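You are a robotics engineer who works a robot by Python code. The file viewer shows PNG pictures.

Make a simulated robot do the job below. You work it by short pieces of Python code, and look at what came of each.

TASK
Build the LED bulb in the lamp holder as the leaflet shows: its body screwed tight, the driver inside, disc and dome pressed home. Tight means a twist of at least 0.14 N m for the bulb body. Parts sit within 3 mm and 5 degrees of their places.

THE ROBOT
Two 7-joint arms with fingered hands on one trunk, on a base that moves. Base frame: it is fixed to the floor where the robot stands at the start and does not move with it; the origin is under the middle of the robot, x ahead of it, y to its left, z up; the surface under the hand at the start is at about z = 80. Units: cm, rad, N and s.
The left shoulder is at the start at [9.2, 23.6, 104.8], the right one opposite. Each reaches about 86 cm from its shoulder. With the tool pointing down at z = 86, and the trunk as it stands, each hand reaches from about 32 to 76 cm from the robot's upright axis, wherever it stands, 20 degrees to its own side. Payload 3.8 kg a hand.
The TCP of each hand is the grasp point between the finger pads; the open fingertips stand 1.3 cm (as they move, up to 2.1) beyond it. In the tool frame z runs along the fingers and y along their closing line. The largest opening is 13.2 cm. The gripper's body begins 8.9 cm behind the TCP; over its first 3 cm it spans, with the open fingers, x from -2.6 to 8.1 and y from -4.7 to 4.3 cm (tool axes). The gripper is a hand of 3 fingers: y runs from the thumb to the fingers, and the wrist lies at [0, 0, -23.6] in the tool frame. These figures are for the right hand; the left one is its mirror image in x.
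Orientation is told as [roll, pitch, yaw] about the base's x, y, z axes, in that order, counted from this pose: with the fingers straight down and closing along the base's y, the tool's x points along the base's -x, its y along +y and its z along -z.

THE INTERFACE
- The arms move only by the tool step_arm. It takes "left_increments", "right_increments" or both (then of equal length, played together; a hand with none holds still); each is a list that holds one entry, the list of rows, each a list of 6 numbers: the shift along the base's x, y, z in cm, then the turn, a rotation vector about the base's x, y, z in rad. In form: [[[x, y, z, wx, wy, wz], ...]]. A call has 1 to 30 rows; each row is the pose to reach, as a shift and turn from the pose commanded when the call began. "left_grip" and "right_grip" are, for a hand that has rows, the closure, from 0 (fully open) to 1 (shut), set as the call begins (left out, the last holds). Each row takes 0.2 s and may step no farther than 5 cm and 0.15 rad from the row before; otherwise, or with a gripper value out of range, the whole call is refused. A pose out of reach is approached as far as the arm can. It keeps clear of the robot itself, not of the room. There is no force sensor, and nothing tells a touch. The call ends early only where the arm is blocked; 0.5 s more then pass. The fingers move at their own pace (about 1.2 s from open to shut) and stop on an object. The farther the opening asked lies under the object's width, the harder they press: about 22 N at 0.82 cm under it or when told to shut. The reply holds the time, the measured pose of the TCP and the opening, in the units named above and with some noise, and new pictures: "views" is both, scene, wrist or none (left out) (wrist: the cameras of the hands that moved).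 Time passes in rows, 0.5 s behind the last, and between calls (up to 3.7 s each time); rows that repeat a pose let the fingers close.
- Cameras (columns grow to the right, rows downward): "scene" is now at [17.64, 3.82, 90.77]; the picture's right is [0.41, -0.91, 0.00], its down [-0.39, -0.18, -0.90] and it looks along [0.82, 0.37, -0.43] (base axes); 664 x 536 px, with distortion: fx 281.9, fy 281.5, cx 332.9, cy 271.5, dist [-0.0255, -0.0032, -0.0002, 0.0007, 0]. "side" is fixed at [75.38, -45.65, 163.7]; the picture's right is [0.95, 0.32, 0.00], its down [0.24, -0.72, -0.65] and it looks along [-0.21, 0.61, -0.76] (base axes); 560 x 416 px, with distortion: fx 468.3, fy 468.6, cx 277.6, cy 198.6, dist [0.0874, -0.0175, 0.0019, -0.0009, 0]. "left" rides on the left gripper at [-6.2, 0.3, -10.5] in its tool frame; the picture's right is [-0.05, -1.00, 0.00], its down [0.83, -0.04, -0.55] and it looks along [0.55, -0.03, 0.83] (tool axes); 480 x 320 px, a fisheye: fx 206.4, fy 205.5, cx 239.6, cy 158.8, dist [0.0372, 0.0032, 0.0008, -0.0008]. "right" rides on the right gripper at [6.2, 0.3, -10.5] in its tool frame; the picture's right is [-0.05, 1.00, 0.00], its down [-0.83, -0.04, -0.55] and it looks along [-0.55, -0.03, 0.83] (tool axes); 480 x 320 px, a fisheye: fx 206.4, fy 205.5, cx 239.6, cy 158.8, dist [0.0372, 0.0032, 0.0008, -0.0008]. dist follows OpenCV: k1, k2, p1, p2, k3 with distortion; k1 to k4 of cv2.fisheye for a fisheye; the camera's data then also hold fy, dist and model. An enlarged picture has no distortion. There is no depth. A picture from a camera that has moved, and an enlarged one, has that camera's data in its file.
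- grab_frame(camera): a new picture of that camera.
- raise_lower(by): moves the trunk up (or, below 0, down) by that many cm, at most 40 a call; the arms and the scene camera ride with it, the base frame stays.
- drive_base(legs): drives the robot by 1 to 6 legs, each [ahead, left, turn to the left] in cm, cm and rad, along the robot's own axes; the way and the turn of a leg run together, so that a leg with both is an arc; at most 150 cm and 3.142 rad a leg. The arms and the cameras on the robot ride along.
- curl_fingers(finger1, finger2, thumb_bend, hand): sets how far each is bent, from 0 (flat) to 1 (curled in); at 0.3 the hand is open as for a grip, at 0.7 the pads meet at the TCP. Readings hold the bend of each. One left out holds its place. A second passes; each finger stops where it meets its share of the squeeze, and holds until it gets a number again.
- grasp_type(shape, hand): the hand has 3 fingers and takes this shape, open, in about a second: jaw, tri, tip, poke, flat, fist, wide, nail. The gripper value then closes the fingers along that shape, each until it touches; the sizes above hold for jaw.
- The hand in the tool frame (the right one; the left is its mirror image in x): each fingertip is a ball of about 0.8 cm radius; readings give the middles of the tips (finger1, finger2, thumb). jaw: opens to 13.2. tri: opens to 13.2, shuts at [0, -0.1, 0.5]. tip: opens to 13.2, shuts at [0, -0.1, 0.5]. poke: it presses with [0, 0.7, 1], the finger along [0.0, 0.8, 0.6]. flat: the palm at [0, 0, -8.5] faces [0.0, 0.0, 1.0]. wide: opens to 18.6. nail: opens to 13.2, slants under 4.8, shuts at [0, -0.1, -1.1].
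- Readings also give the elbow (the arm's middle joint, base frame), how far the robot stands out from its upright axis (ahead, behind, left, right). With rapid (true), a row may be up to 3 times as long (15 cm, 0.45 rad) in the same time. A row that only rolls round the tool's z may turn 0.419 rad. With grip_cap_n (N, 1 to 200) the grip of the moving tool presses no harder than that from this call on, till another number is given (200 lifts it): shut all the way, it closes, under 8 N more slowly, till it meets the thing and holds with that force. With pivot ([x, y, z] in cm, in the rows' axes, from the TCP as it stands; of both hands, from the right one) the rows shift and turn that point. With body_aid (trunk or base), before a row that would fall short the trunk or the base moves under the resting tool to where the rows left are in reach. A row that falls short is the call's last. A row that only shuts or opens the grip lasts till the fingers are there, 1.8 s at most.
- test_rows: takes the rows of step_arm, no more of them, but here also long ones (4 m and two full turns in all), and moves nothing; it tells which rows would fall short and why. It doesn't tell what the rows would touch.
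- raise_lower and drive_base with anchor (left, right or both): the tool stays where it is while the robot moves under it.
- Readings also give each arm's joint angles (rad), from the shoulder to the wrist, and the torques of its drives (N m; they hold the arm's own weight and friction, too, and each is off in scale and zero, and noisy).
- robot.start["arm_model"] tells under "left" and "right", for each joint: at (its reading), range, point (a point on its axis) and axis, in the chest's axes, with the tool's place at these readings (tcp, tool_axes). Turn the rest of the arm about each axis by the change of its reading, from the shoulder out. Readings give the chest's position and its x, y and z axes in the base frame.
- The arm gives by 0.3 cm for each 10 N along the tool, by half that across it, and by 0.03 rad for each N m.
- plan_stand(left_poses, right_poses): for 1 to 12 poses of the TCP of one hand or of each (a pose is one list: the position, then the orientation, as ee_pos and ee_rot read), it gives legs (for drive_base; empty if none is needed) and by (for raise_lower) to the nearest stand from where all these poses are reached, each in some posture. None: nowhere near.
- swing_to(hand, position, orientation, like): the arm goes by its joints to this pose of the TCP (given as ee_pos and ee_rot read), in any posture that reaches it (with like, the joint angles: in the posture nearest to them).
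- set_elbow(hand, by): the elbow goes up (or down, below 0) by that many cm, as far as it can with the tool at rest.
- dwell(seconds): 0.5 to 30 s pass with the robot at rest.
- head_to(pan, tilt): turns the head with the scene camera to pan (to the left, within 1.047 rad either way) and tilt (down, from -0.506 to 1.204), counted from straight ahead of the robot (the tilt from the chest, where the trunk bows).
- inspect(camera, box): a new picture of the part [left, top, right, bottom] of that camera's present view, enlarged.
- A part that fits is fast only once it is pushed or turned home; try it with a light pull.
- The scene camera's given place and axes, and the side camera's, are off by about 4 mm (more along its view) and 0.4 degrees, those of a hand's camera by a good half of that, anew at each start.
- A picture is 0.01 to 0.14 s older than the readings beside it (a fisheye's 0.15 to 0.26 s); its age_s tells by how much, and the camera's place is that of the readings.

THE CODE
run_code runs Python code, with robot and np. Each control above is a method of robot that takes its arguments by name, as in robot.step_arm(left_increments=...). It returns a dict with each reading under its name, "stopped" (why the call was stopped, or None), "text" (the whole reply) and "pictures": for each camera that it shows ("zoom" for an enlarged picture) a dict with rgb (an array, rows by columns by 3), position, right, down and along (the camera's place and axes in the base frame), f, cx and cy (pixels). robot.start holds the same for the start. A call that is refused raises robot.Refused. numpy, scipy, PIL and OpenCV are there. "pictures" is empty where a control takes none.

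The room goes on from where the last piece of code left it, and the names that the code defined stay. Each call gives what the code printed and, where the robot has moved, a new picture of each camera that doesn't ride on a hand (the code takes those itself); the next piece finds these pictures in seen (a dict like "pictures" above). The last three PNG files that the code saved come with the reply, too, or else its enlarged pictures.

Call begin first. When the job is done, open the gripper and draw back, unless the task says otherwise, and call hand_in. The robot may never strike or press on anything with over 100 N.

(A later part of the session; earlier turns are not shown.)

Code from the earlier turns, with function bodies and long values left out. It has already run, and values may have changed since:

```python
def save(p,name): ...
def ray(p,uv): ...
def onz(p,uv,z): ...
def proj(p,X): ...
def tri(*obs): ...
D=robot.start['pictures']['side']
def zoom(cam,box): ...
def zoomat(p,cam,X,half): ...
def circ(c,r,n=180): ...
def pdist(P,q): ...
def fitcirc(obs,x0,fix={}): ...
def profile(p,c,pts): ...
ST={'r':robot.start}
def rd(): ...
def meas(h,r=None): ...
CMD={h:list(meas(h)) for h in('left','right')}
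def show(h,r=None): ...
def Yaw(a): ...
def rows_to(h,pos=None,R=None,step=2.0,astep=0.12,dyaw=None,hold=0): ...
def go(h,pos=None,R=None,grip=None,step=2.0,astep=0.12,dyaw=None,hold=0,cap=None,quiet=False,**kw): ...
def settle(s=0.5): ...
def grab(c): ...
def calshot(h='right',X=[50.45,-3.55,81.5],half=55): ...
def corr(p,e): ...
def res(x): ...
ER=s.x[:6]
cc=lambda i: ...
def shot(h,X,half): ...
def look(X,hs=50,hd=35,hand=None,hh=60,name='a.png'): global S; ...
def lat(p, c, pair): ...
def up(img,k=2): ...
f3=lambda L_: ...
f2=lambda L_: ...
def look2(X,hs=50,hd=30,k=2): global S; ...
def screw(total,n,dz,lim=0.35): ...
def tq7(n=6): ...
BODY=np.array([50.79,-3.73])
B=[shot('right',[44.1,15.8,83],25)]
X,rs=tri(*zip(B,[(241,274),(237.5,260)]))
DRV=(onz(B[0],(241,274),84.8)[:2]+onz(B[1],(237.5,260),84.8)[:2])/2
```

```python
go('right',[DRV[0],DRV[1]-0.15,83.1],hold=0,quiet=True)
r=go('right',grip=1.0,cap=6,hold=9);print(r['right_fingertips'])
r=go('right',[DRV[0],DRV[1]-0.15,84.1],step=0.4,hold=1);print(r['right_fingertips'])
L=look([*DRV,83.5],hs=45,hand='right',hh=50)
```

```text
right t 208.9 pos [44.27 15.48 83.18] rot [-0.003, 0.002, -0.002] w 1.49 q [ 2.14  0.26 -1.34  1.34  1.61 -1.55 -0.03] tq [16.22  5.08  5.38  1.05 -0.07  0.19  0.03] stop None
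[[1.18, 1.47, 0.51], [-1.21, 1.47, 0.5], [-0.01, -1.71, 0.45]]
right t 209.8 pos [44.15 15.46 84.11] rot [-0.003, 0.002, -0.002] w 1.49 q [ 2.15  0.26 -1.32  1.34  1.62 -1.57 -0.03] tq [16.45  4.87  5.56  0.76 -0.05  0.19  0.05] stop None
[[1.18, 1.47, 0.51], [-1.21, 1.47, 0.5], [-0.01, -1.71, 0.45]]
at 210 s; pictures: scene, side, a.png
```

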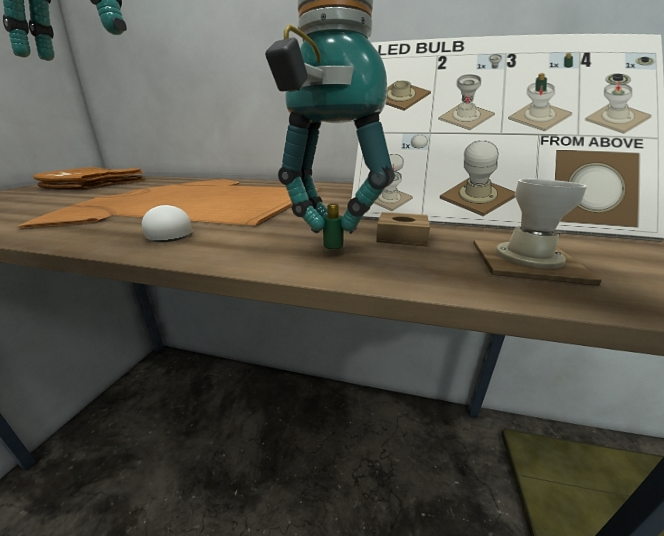

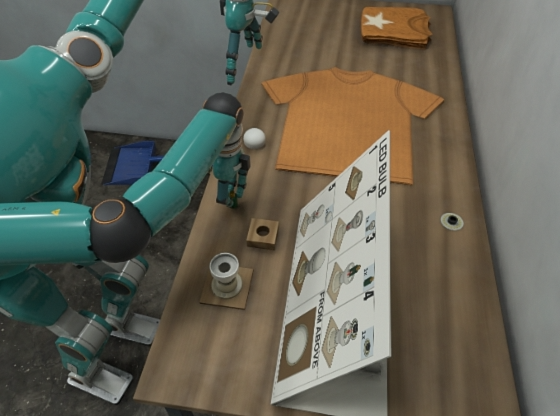

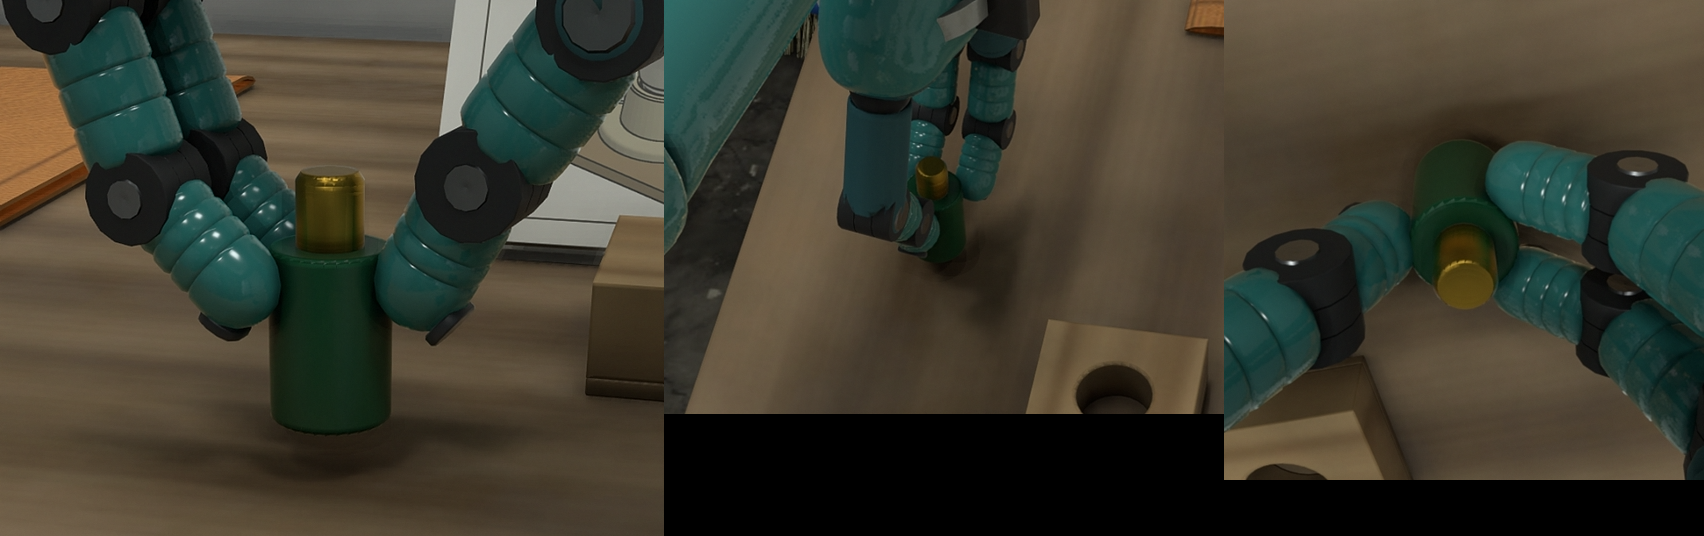

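```python
go('right',[DRV[0],DRV[1]-0.15,93.5],step=1.5,quiet=True)
go('right',[BODY[0],BODY[1]-0.08,93.5],step=1.5,quiet=True)
go('right',[BODY[0],BODY[1]-0.08,91.5],step=0.7,hold=2)
Zb,Za=look2([*BODY,89],50,30)
P=grab('right');Zc=corr(zoomat(P,'right',[*BODY,88.5],45),ER);save(up(Zc['rgb']),'c.png')
```

```text
right t 215.9 pos [50.85 -3.76 91.5 ] rot [-0.005, -0.001, -0.001] w 1.5 q [ 2.08  0.81 -1.19  1.63  1.7  -1.71 -0.26] tq [15.92  5.53  5.74  0.21 -0.02  0.17  0.04] stop None
at 216 s; pictures: scene, side, a.png, b.png, c.png
```

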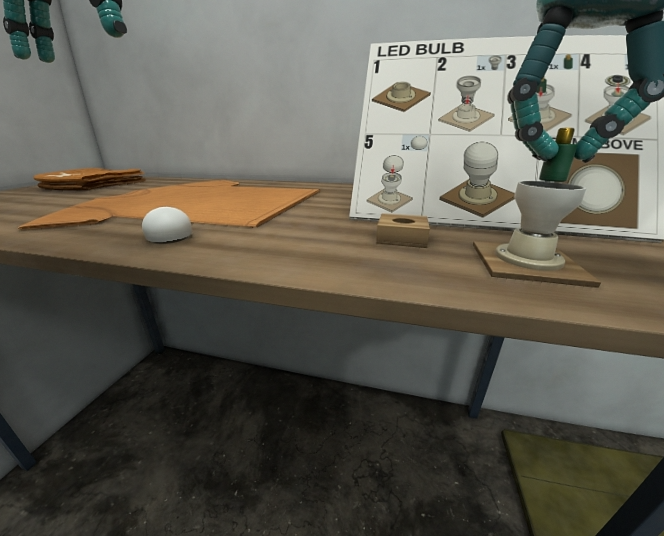

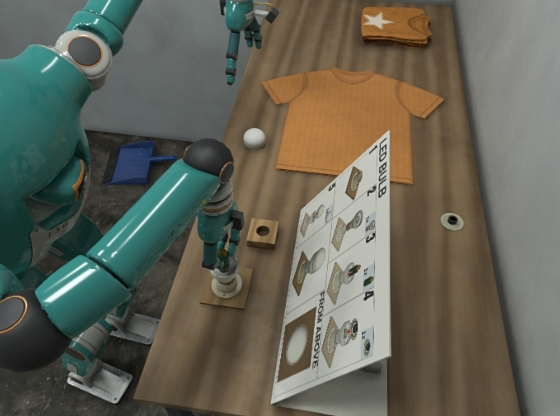

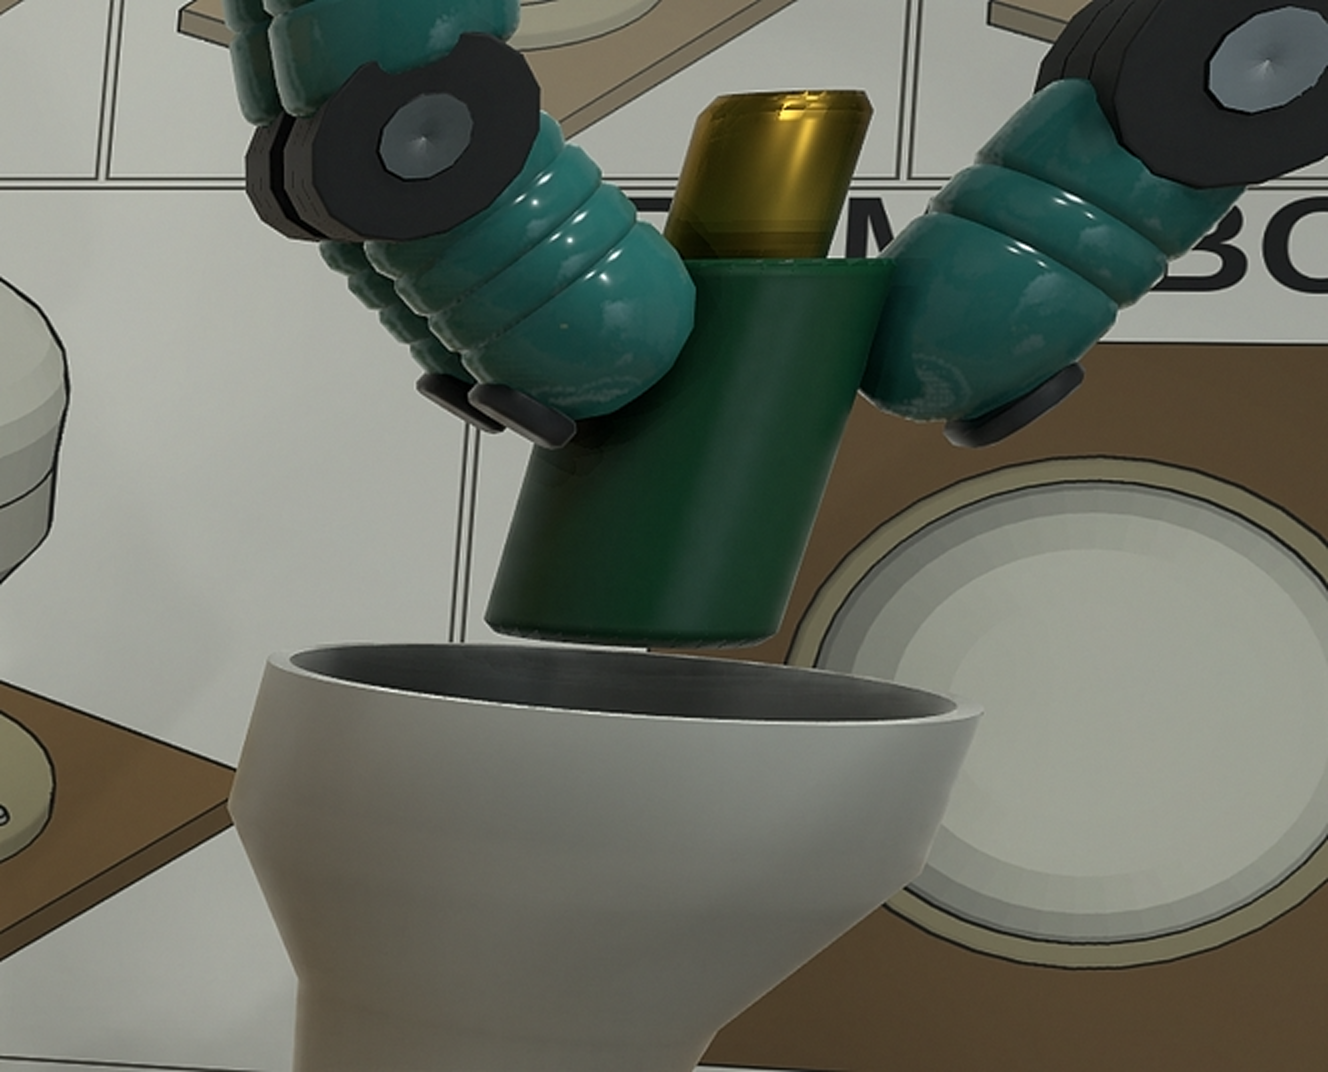

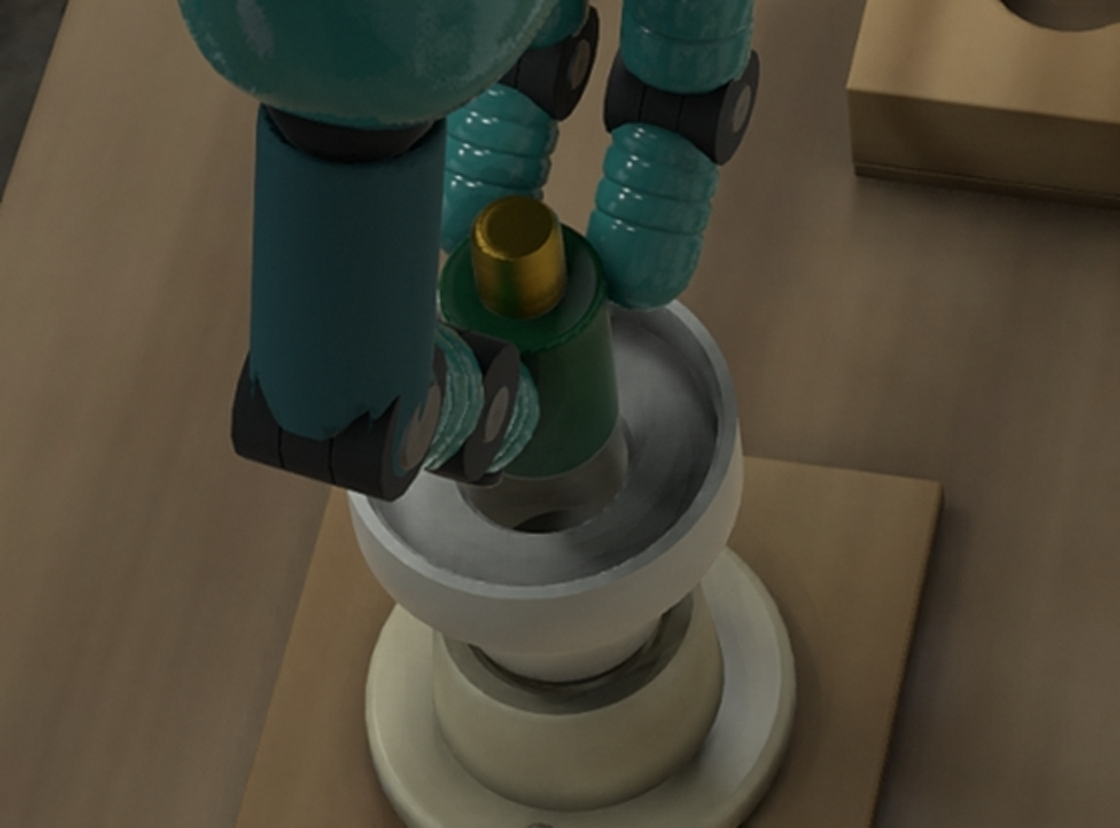

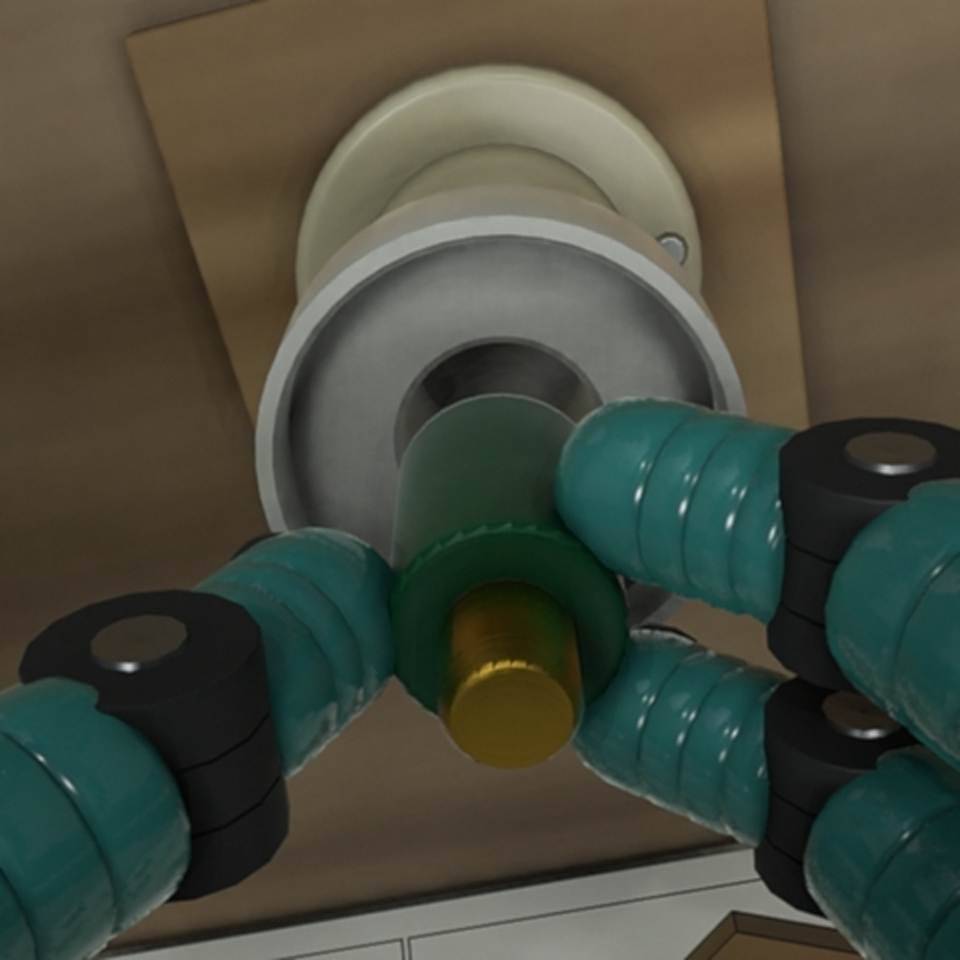

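```python
for n,q in (('rim',[(268,657),(983,711)]),('bottom',[(486,620),(780,632)]),('pin',[(697,118),(873,112)])):
    print(n,lat(Zb,BODY,f2(q)))
for n,q in (('rim',[(346,445),(740,425)]),('green',[(440,288),(608,282)]),('pin',[(473,232),(563,228)]),('hole',[(456,462),(633,452)]),('bottomR',[(619,412),(619,412)])):
    print(n,lat(Za,BODY,f2(q)))
print(fitcirc([(Zc,f2([(392,625),(627,622),(505,521)]))],[*BODY,91.5,1.1],fix={3:1.1}))
print(fitcirc([(Zc,f2([(400,470),(500,394),(570,420),(425,425)]))],[*BODY,88.4,1.1],fix={3:1.09,2:88.4}))
print(fitcirc([(Zc,f2([(395,435),(500,336),(598,398),(420,372)]))],[*BODY,87.4,1.2],fix={3:1.21,2:87.45}))
print(fitcirc([(Zc,f2([(256,455),(500,214),(746,412),(320,296),(680,295)]))],[*BODY,88.3,2.68],fix={3:2.68}))
```

```text
rim [-0.03 87.78  2.72]
bottom [-0.08 88.29  1.1 ]
pin [-0.  92.5  0.6]
rim [ 0.16 88.43  2.64]
green [ 0.12 92.07  1.09]
pin [ 0.09 93.34  0.58]
hole [ 0.21 87.89  1.19]
bottomR [-0.87 88.67  0.  ]
(array([51.36, -3.57, 90.95,  1.1 ]), array([ 0.,  0., -0.]))
(array([51.1 , -3.63, 88.4 ,  1.09]), array([ 0., -0.,  0., -0.]))
(array([50.92, -3.6 , 87.45,  1.21]), array([-0.01,  0.01, -0.01,  0.  ]))
(array([50.99, -3.61, 88.1 ,  2.68]), array([-0.  ,  0.04,  0.02, -0.02, -0.05]))
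at 216 s; pictures: none, as the robot has not moved
```

```python
p=CMD['right'][0].copy()
for z in (90.3,89.9,89.55,89.25):
    r=go('right',[p[0],p[1]+0.03,z],step=0.3,hold=0)
print(r['right_fingertips'])
Zb,Za=look2([*BODY,88.5],50,30)
P=grab('right');Zc=corr(zoomat(P,'right',[*BODY,88.5],45),ER);save(up(Zc['rgb']),'c.png')
```

```text
right t 217.3 pos [50.75 -3.8  90.44] rot [-0.005, 0.001, -0.003] w 1.43 q [ 2.06  0.8  -1.2   1.64  1.69 -1.69 -0.26] tq [15.83  4.57  5.52  0.71 -0.11  0.24  0.05] stop None
right t 218.0 pos [50.75 -3.75 89.88] rot [-0.005, 0.001, -0.003] w 1.43 q [ 2.06  0.8  -1.2   1.65  1.68 -1.69 -0.26] tq [15.7   4.3   5.49  0.61 -0.09  0.18  0.02] stop None
right t 218.7 pos [50.74 -3.79 89.69] rot [-0.005, -0.001, -0.003] w 1.43 q [ 2.05  0.8  -1.21  1.65  1.68 -1.68 -0.26] tq [15.71  4.32  5.97  0.38 -0.18  0.31  0.01] stop None
right t 219.2 pos [50.58 -3.76 89.35] rot [-0.005, -0.001, -0.003] w 1.43 q [ 2.05  0.8  -1.21  1.65  1.67 -1.68 -0.26] tq [16.16  4.87  5.99  0.8  -0.13  0.27  0.01] stop None
[[1.18, 1.47, 0.51], [-1.21, 1.47, 0.5], [-0.01, -1.71, 0.45]]
at 219 s; pictures: scene, side, a.png, b.png, c.png
```

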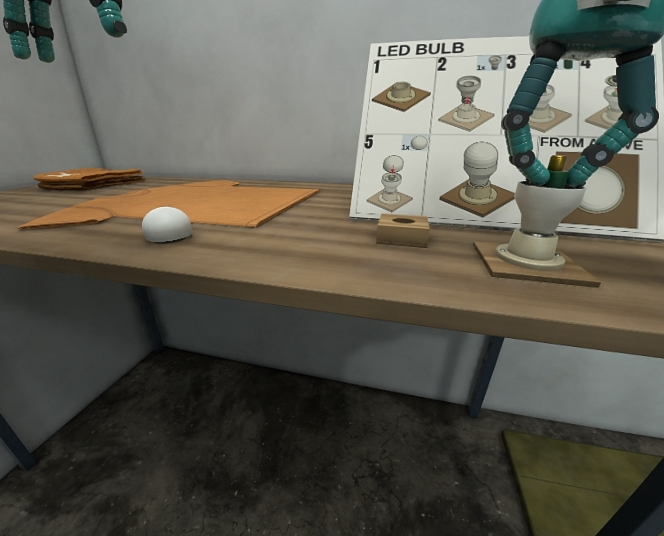

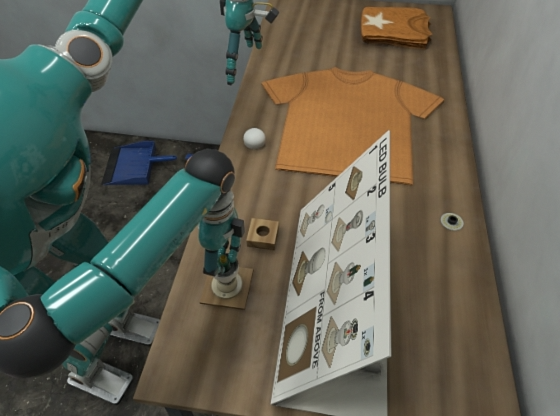

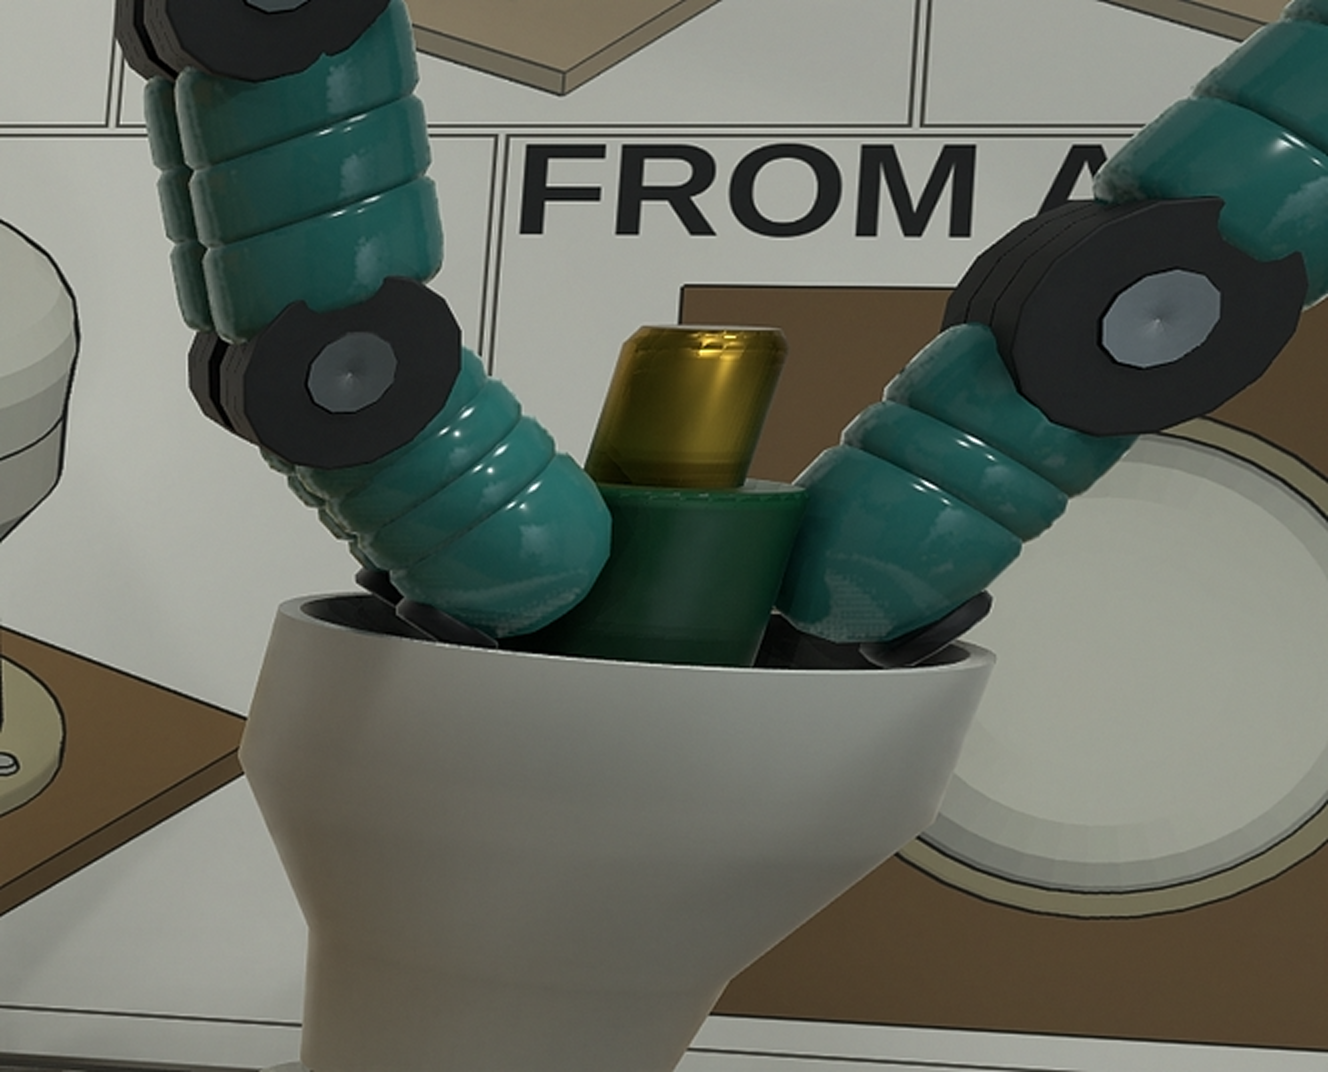

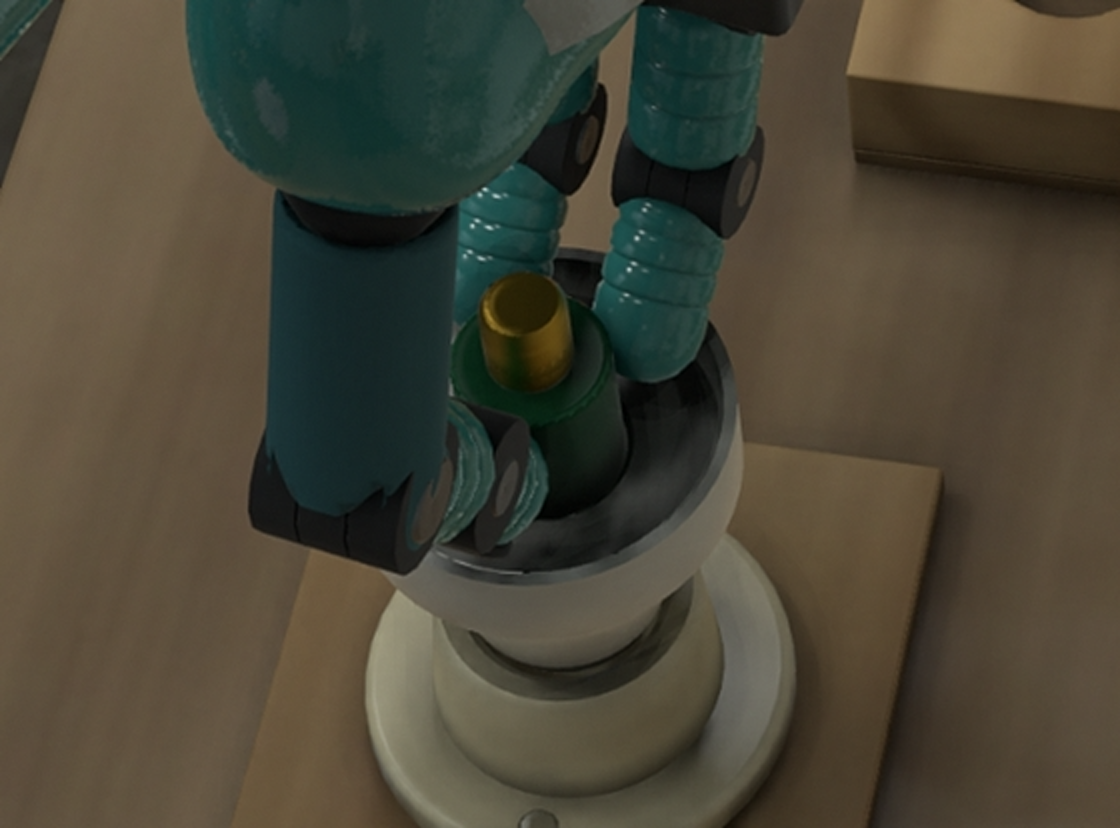

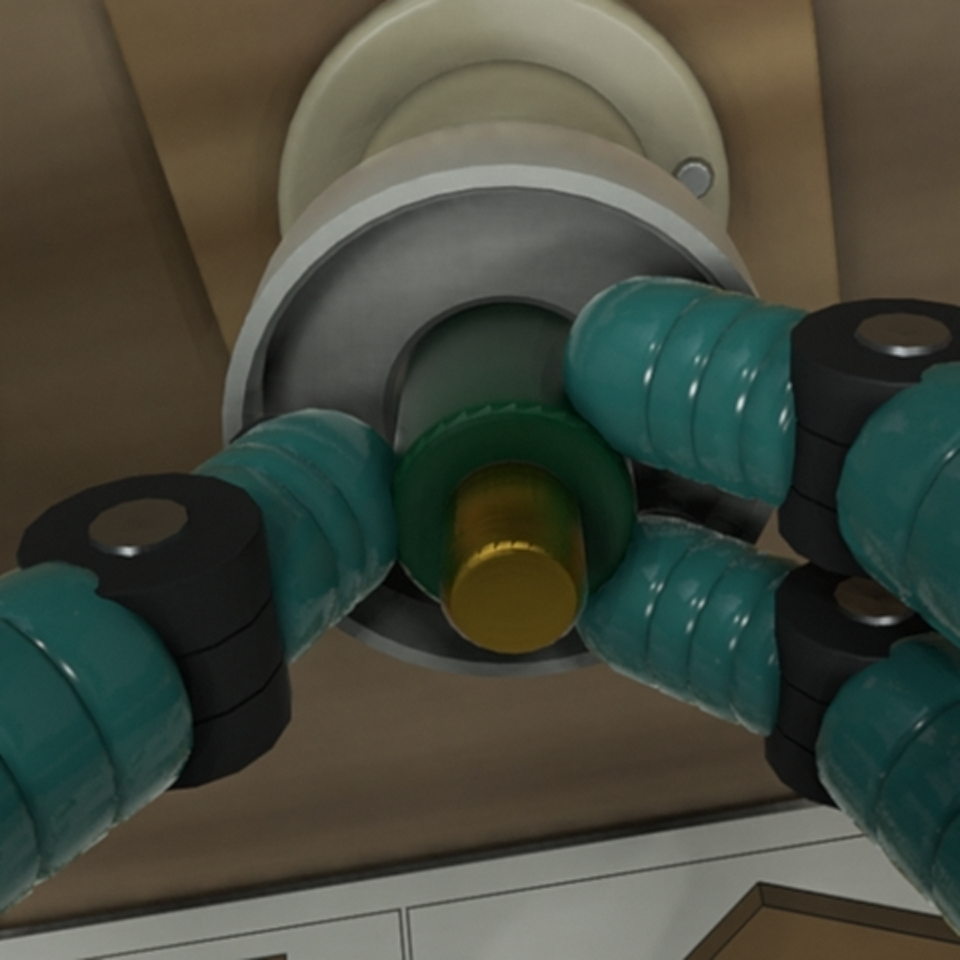

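```python
r=go('right',grip=0.845,hold=5);print(r['right_fingertips'])
go('right',CMD['right'][0]+[0,0,2.5],step=0.8,quiet=True)
go('right',[*BODY,95],grip=0.5,hold=2)
Zb,Za=look2([*BODY,87.5],45,28)
P=grab('right');Zc=corr(zoomat(P,'right',[*BODY,88],38),ER);save(up(Zc['rgb']),'c.png')
```

```text
right t 221.0 pos [50.57 -3.76 89.37] rot [-0.005, -0.001, -0.003] w 2.02 q [ 2.05  0.8  -1.21  1.65  1.67 -1.68 -0.26] tq [16.08  5.06  5.73  0.64 -0.06  0.16  0.09] stop None
[[1.18, 1.79, 0.5], [-1.19, 1.74, 0.5], [0.0, -1.87, 0.37]]
right t 223.2 pos [50.78 -3.63 95.11] rot [-0.005, -0.001, -0.003] w 6.48 q [ 2.14  0.8  -1.17  1.59  1.75 -1.76 -0.27] tq [16.3   4.88  6.31  0.31  0.    0.13  0.05] stop None
at 223 s; pictures: scene, side, a.png, b.png, c.png
```

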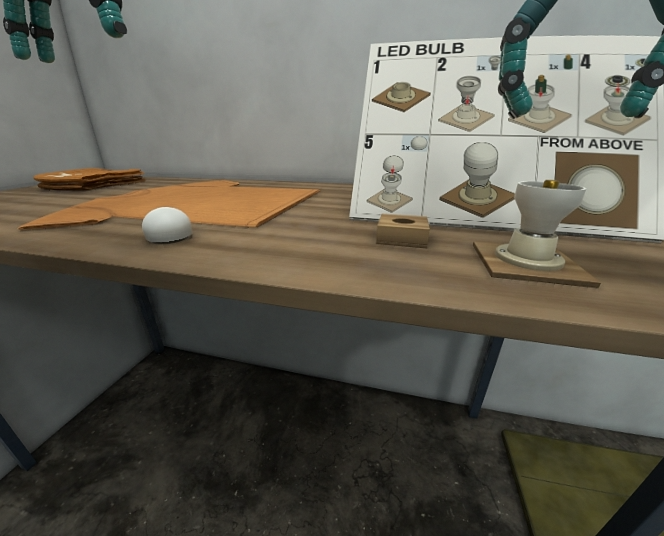

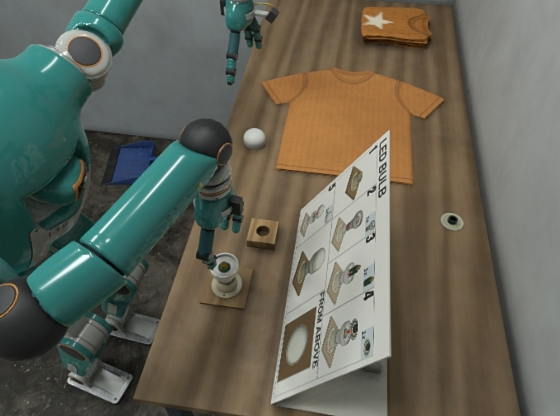

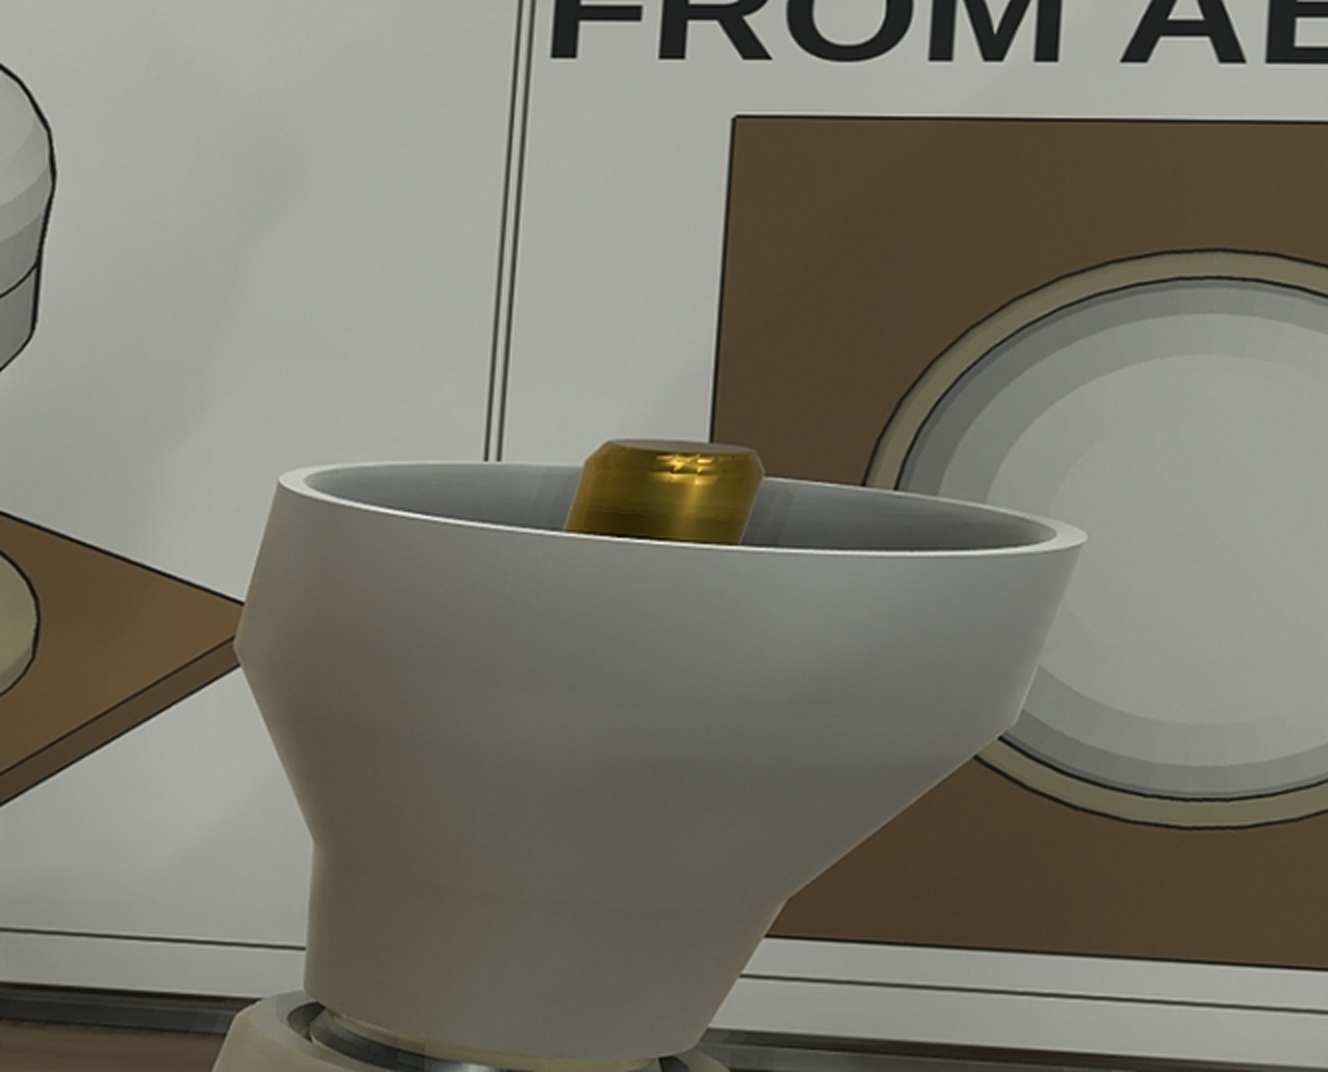

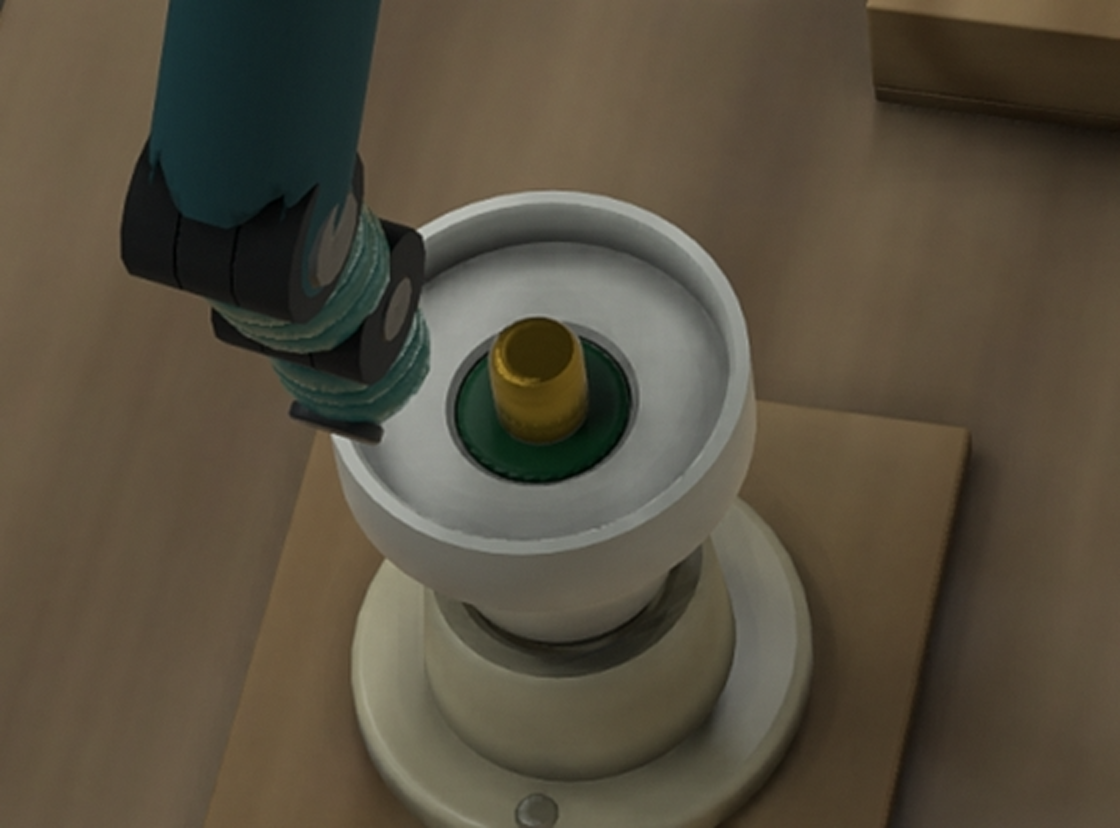

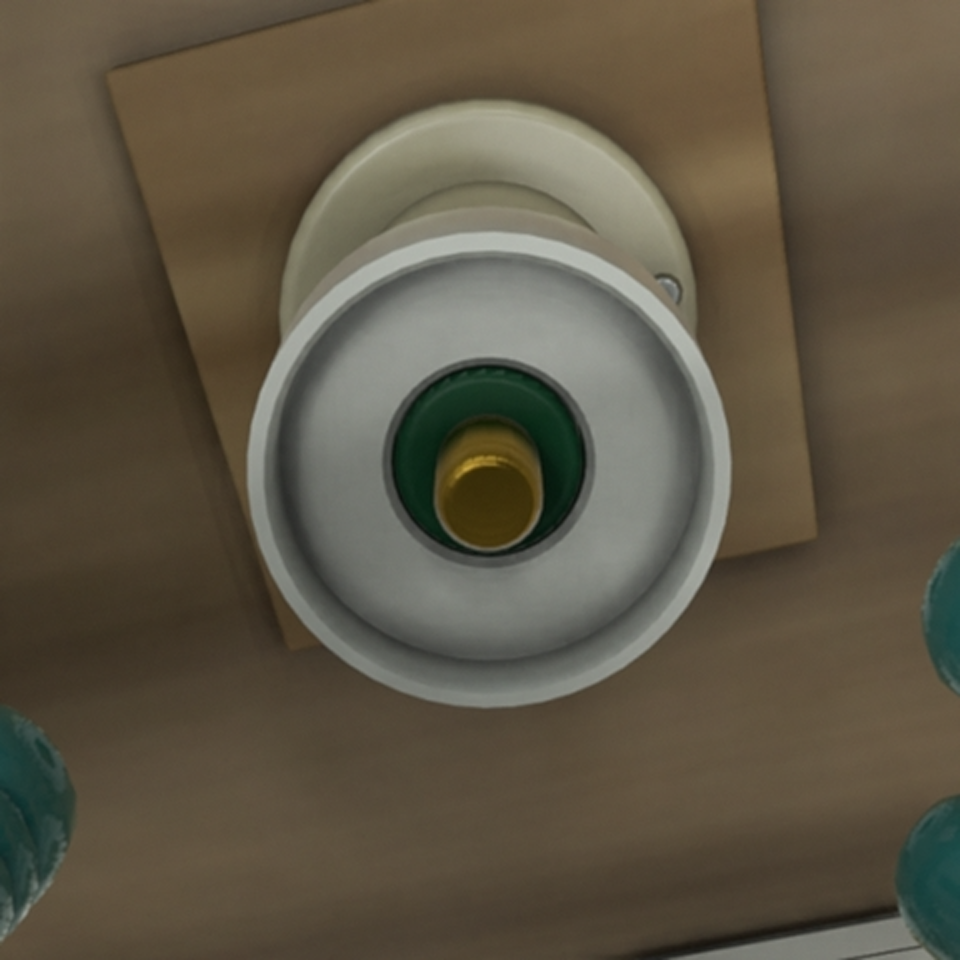

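```python
DISC=np.array([91.6,27.8])
for h in('left','right'):
    for yaw in (0,):
        r=robot.plan_stand(**{h+'_poses':[[*DISC,81.5,0,0,yaw],[*DISC,92,0,0,yaw]]})
        print(h,yaw,r['text'])
r=robot.head_to(pan=0.9,tilt=0.75);ST['r']=r;save(r['pictures']['scene'],'a.png')
r=robot.head_to(pan=0.0,tilt=1.1);ST['r']=r;save(r['pictures']['scene'],'b.png');print(r['text'])
r=robot.head_to(pan=0.422,tilt=0.442);ST['r']=r
save(grab('left'),'c.png')
```

```text
left 0 legs: [[22.5, 7.5, 0.0], [0.0, 0.0, -0.524]]
by: 0.0
right 0 legs: [[22.5, 15.0, 0.0], [0.0, 0.0, 1.047]]
by: 0.0
time_s: 225.9
left_ee_pos: [37.68, 41.25, 101.32]
left_ee_rot: [0.002, -0.001, -0.001]
left_gripper_width: 13.17
left_shape: jaw
left_bend: [0.3, 0.3, 0.3]
left_fingertips: [[-1.12, 7.43, 0.58], [1.21, 7.33, 0.57], [-0.01, -7.49, 0.38]]
left_joint angles: [1.459, 2.044, -0.586, 1.976, -1.072, 1.77, -1.044]
left_joint torques: [4.22, 7.38, 5.75, -1.99, 0.04, 0.05, -0.01]
left_elbow: [11.29, 53.25, 117.87]
right_ee_pos: [50.77, -3.63, 95.11]
right_ee_rot: [-0.005, 0.001, -0.003]
right_gripper_width: 6.51
right_shape: jaw
right_bend: [0.5, 0.5, 0.5]
right_fingertips: [[1.22, 4.14, 0.51], [-1.26, 4.11, 0.5], [0.07, -4.26, 0.38]]
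right_joint angles: [2.143, 0.803, -1.171, 1.593, 1.752, -1.763, -0.274]
right_joint torques: [16.02, 4.81, 5.37, 0.07, -0.08, 0.16, 0.02]
right_elbow: [40.21, -30.82, 112.66]
trunk travel left (down, up): [-35.5, 12.7]
robot x, y, heading: [-0.36, 0.22, -0.002]
stands out: [55.3, 28.0, 61.1, 37.4]
chest position: [4.48, 0.01, 105.66]
chest axes: [[0.8794, 0.0, -0.4761], [0.0, 1.0, 0.0], [0.4761, 0.0, 0.8794]]
head pan, tilt: [-0.002, 1.0]
cut short: leg 1
at 227 s; pictures: scene, side, a.png, b.png, c.png
```

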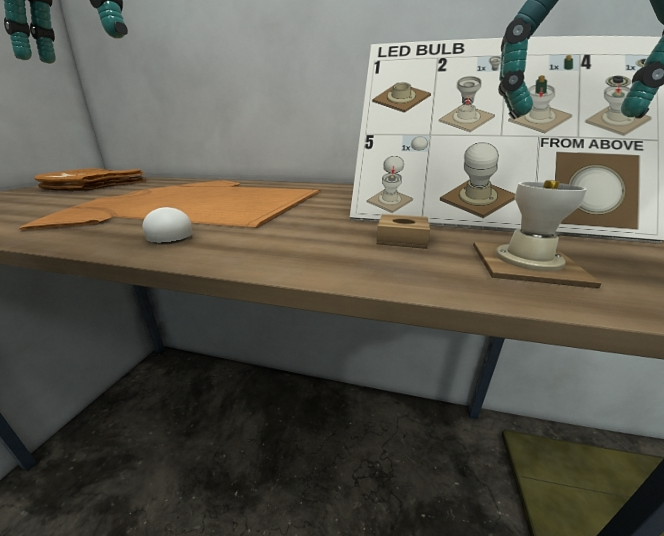

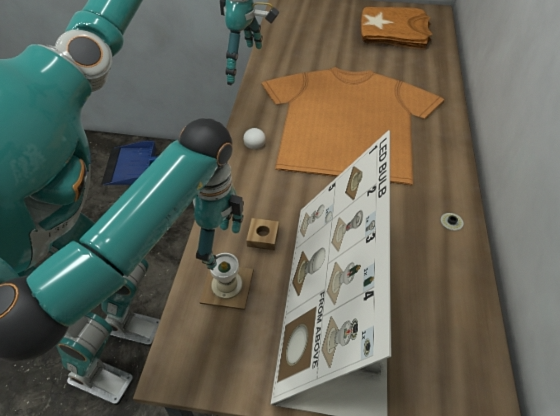

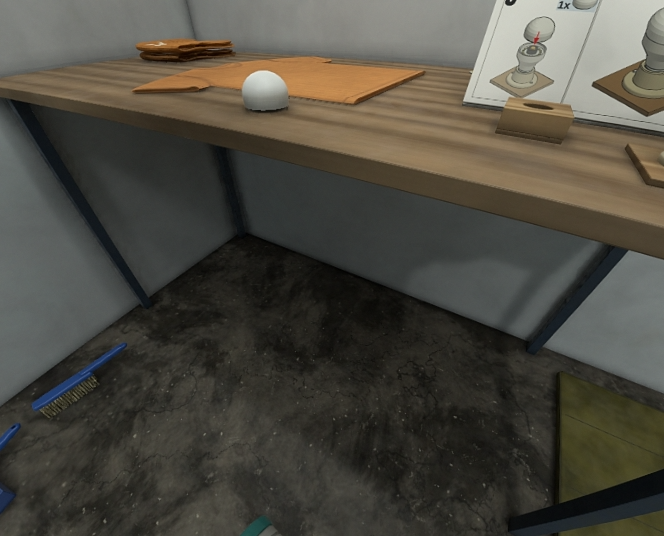

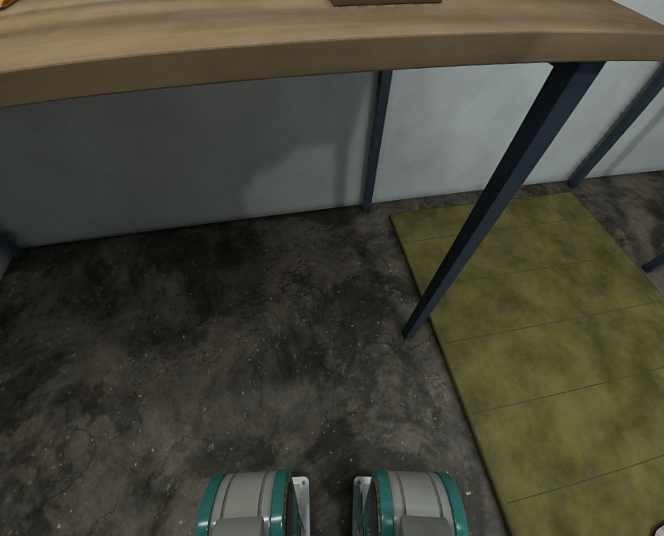

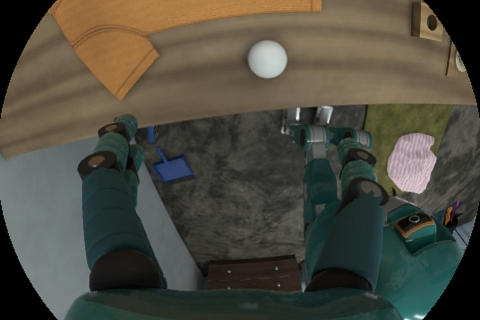

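```python
go('right',[48,-8,98],quiet=True)
go('right',[38,-28,98],step=3)
print(rd()['stands out'],rd()['right_elbow'])
r=robot.drive_base(legs=[[6,23,0],[0,0,-0.57]]);ST['r']=r;print(r['text'])
save(grab('left'),'a.png');save(grab('right'),'b.png')
```

```text
right t 230.5 pos [ 37.99 -28.02  98.02] rot [-0.001, -0.004, -0.001] w 6.51 q [ 2.    1.71 -1.    2.22  2.04 -1.75 -0.51] tq [ 7.19  3.83  4.31 -0.82 -0.03  0.1   0.06] stop None
[46.5, 28.0, 61.1, 58.8] [21.44, -52.05, 114.87]
time_s: 234.5
left_ee_pos: [60.16, 37.0, 101.39]
left_ee_rot: [0.002, 0.001, -0.572]
left_gripper_width: 13.17
left_shape: jaw
left_bend: [0.3, 0.3, 0.3]
left_fingertips: [[-1.12, 7.43, 0.58], [1.21, 7.33, 0.57], [-0.01, -7.49, 0.38]]
left_joint angles: [1.456, 2.042, -0.571, 1.97, -1.07, 1.78, -1.042]
left_joint torques: [4.37, 8.3, 5.46, -1.64, 0.08, -0.02, -0.07]
left_elbow: [44.9, 61.58, 117.54]
right_ee_pos: [22.8, -21.09, 98.08]
right_ee_rot: [0.001, -0.003, -0.572]
right_gripper_width: 6.51
right_shape: jaw
right_bend: [0.5, 0.5, 0.5]
right_fingertips: [[1.22, 4.14, 0.51], [-1.26, 4.11, 0.5], [0.07, -4.26, 0.38]]
right_joint angles: [2.002, 1.707, -1.0, 2.218, 2.035, -1.754, -0.508]
right_joint torques: [7.89, 3.25, 4.2, -1.35, -0.14, 0.08, 0.11]
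right_elbow: [-3.99, -31.88, 115.2]
trunk travel left (down, up): [-35.5, 12.7]
robot x, y, heading: [5.89, 23.22, -0.568]
stands out: [46.5, 28.0, 61.1, 58.9]
chest position: [9.76, 20.45, 105.35]
chest axes: [[0.7381, -0.4744, -0.4797], [0.5408, 0.8412, 0.0002], [0.4034, -0.2595, 0.8774]]
head pan, tilt: [0.424, 0.44]
at 235 s; pictures: scene, side, a.png, b.png
```

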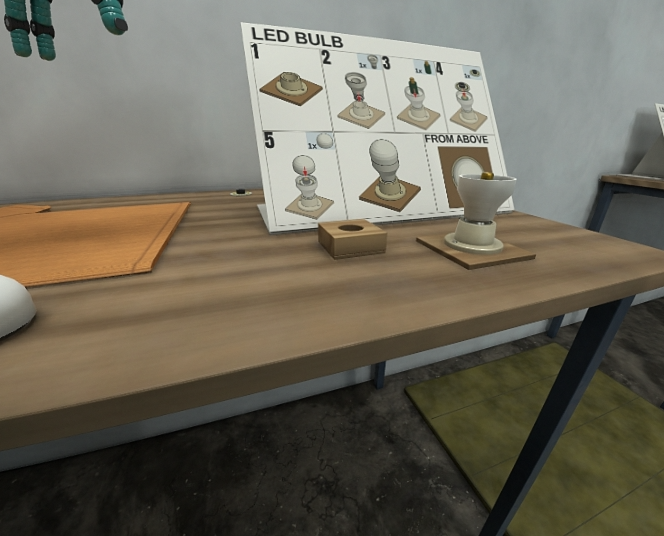

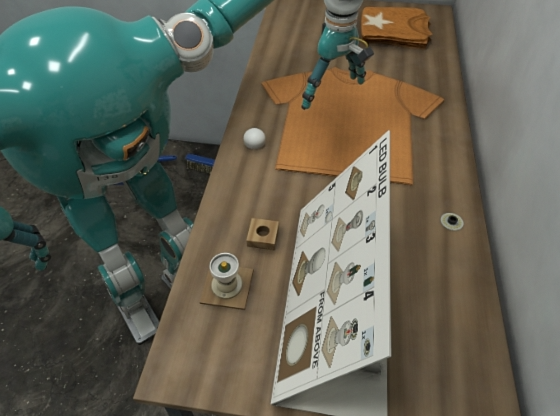

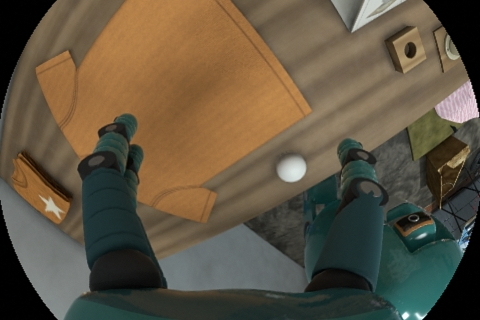

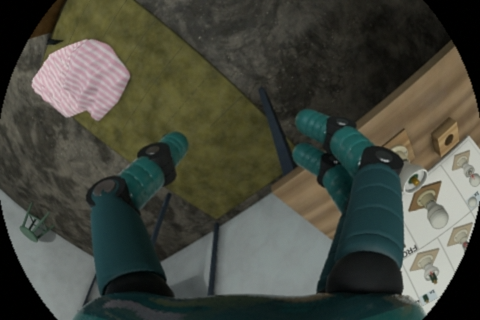

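```python
r=robot.drive_base(legs=[[5.9,5.4,0]]);ST['r']=r;print(r['stopped'],r['robot x, y, heading'],r['chest position'])
settle();CMD['left']=list(meas('left'));CMD['right']=list(meas('right'));show('left')
def test(h,poses):
    p0,Ra=CMD[h];rows=[[float(x) for x in np.r_[np.array(p)-p0,(R*Ra.inv()).as_rotvec()]] for p,R in poses]
    return robot.test_rows(**{h+'_increments':[rows]})['text']
for y in (0.18+np.pi/2,0.18-np.pi/2,0.18):
    print(y,test('left',[([75,42,98],Yaw((y-0.57)/2)),([88,36,92],Yaw(y)),([*DISC,90],Yaw(y)),([*DISC,81.3],Yaw(y))]))
S=grab('scene');Z=zoomat(S,'scene',[*DISC,80.5],22);save(Z,'a.png');Zd=zoomat(D,'side',[*DISC,80.5],22);save(Zd,'b.png')
```

```text
None [13.79, 24.08, -0.573] [17.69, 22.03, 105.52]
left t 236.5 pos [ 67.96  38.63 101.36] rot [0.001, -0.001, -0.572] w 13.17 q [ 1.46  2.05 -0.57  1.97 -1.07  1.78 -1.04] tq [ 4.21  7.61  5.86 -2.01  0.05  0.07 -0.03] stop None
1.7507963267948965 every row is in reach
left fingertips at the last pose, as now bent (base frame): [[84.1, 27.6, 80.8], [84.5, 25.3, 80.8], [98.9, 29.1, 80.9]]
-1.3907963267948966 every row is in reach
left fingertips at the last pose, as now bent (base frame): [[99.1, 27.9, 80.8], [98.6, 30.3, 80.8], [84.2, 26.4, 80.9]]
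0.18 every row is in reach
left fingertips at the last pose, as now bent (base frame): [[91.4, 35.3, 80.8], [89.0, 34.8, 80.8], [92.9, 20.4, 80.9]]
at 237 s; pictures: scene, side, a.png, b.png
```

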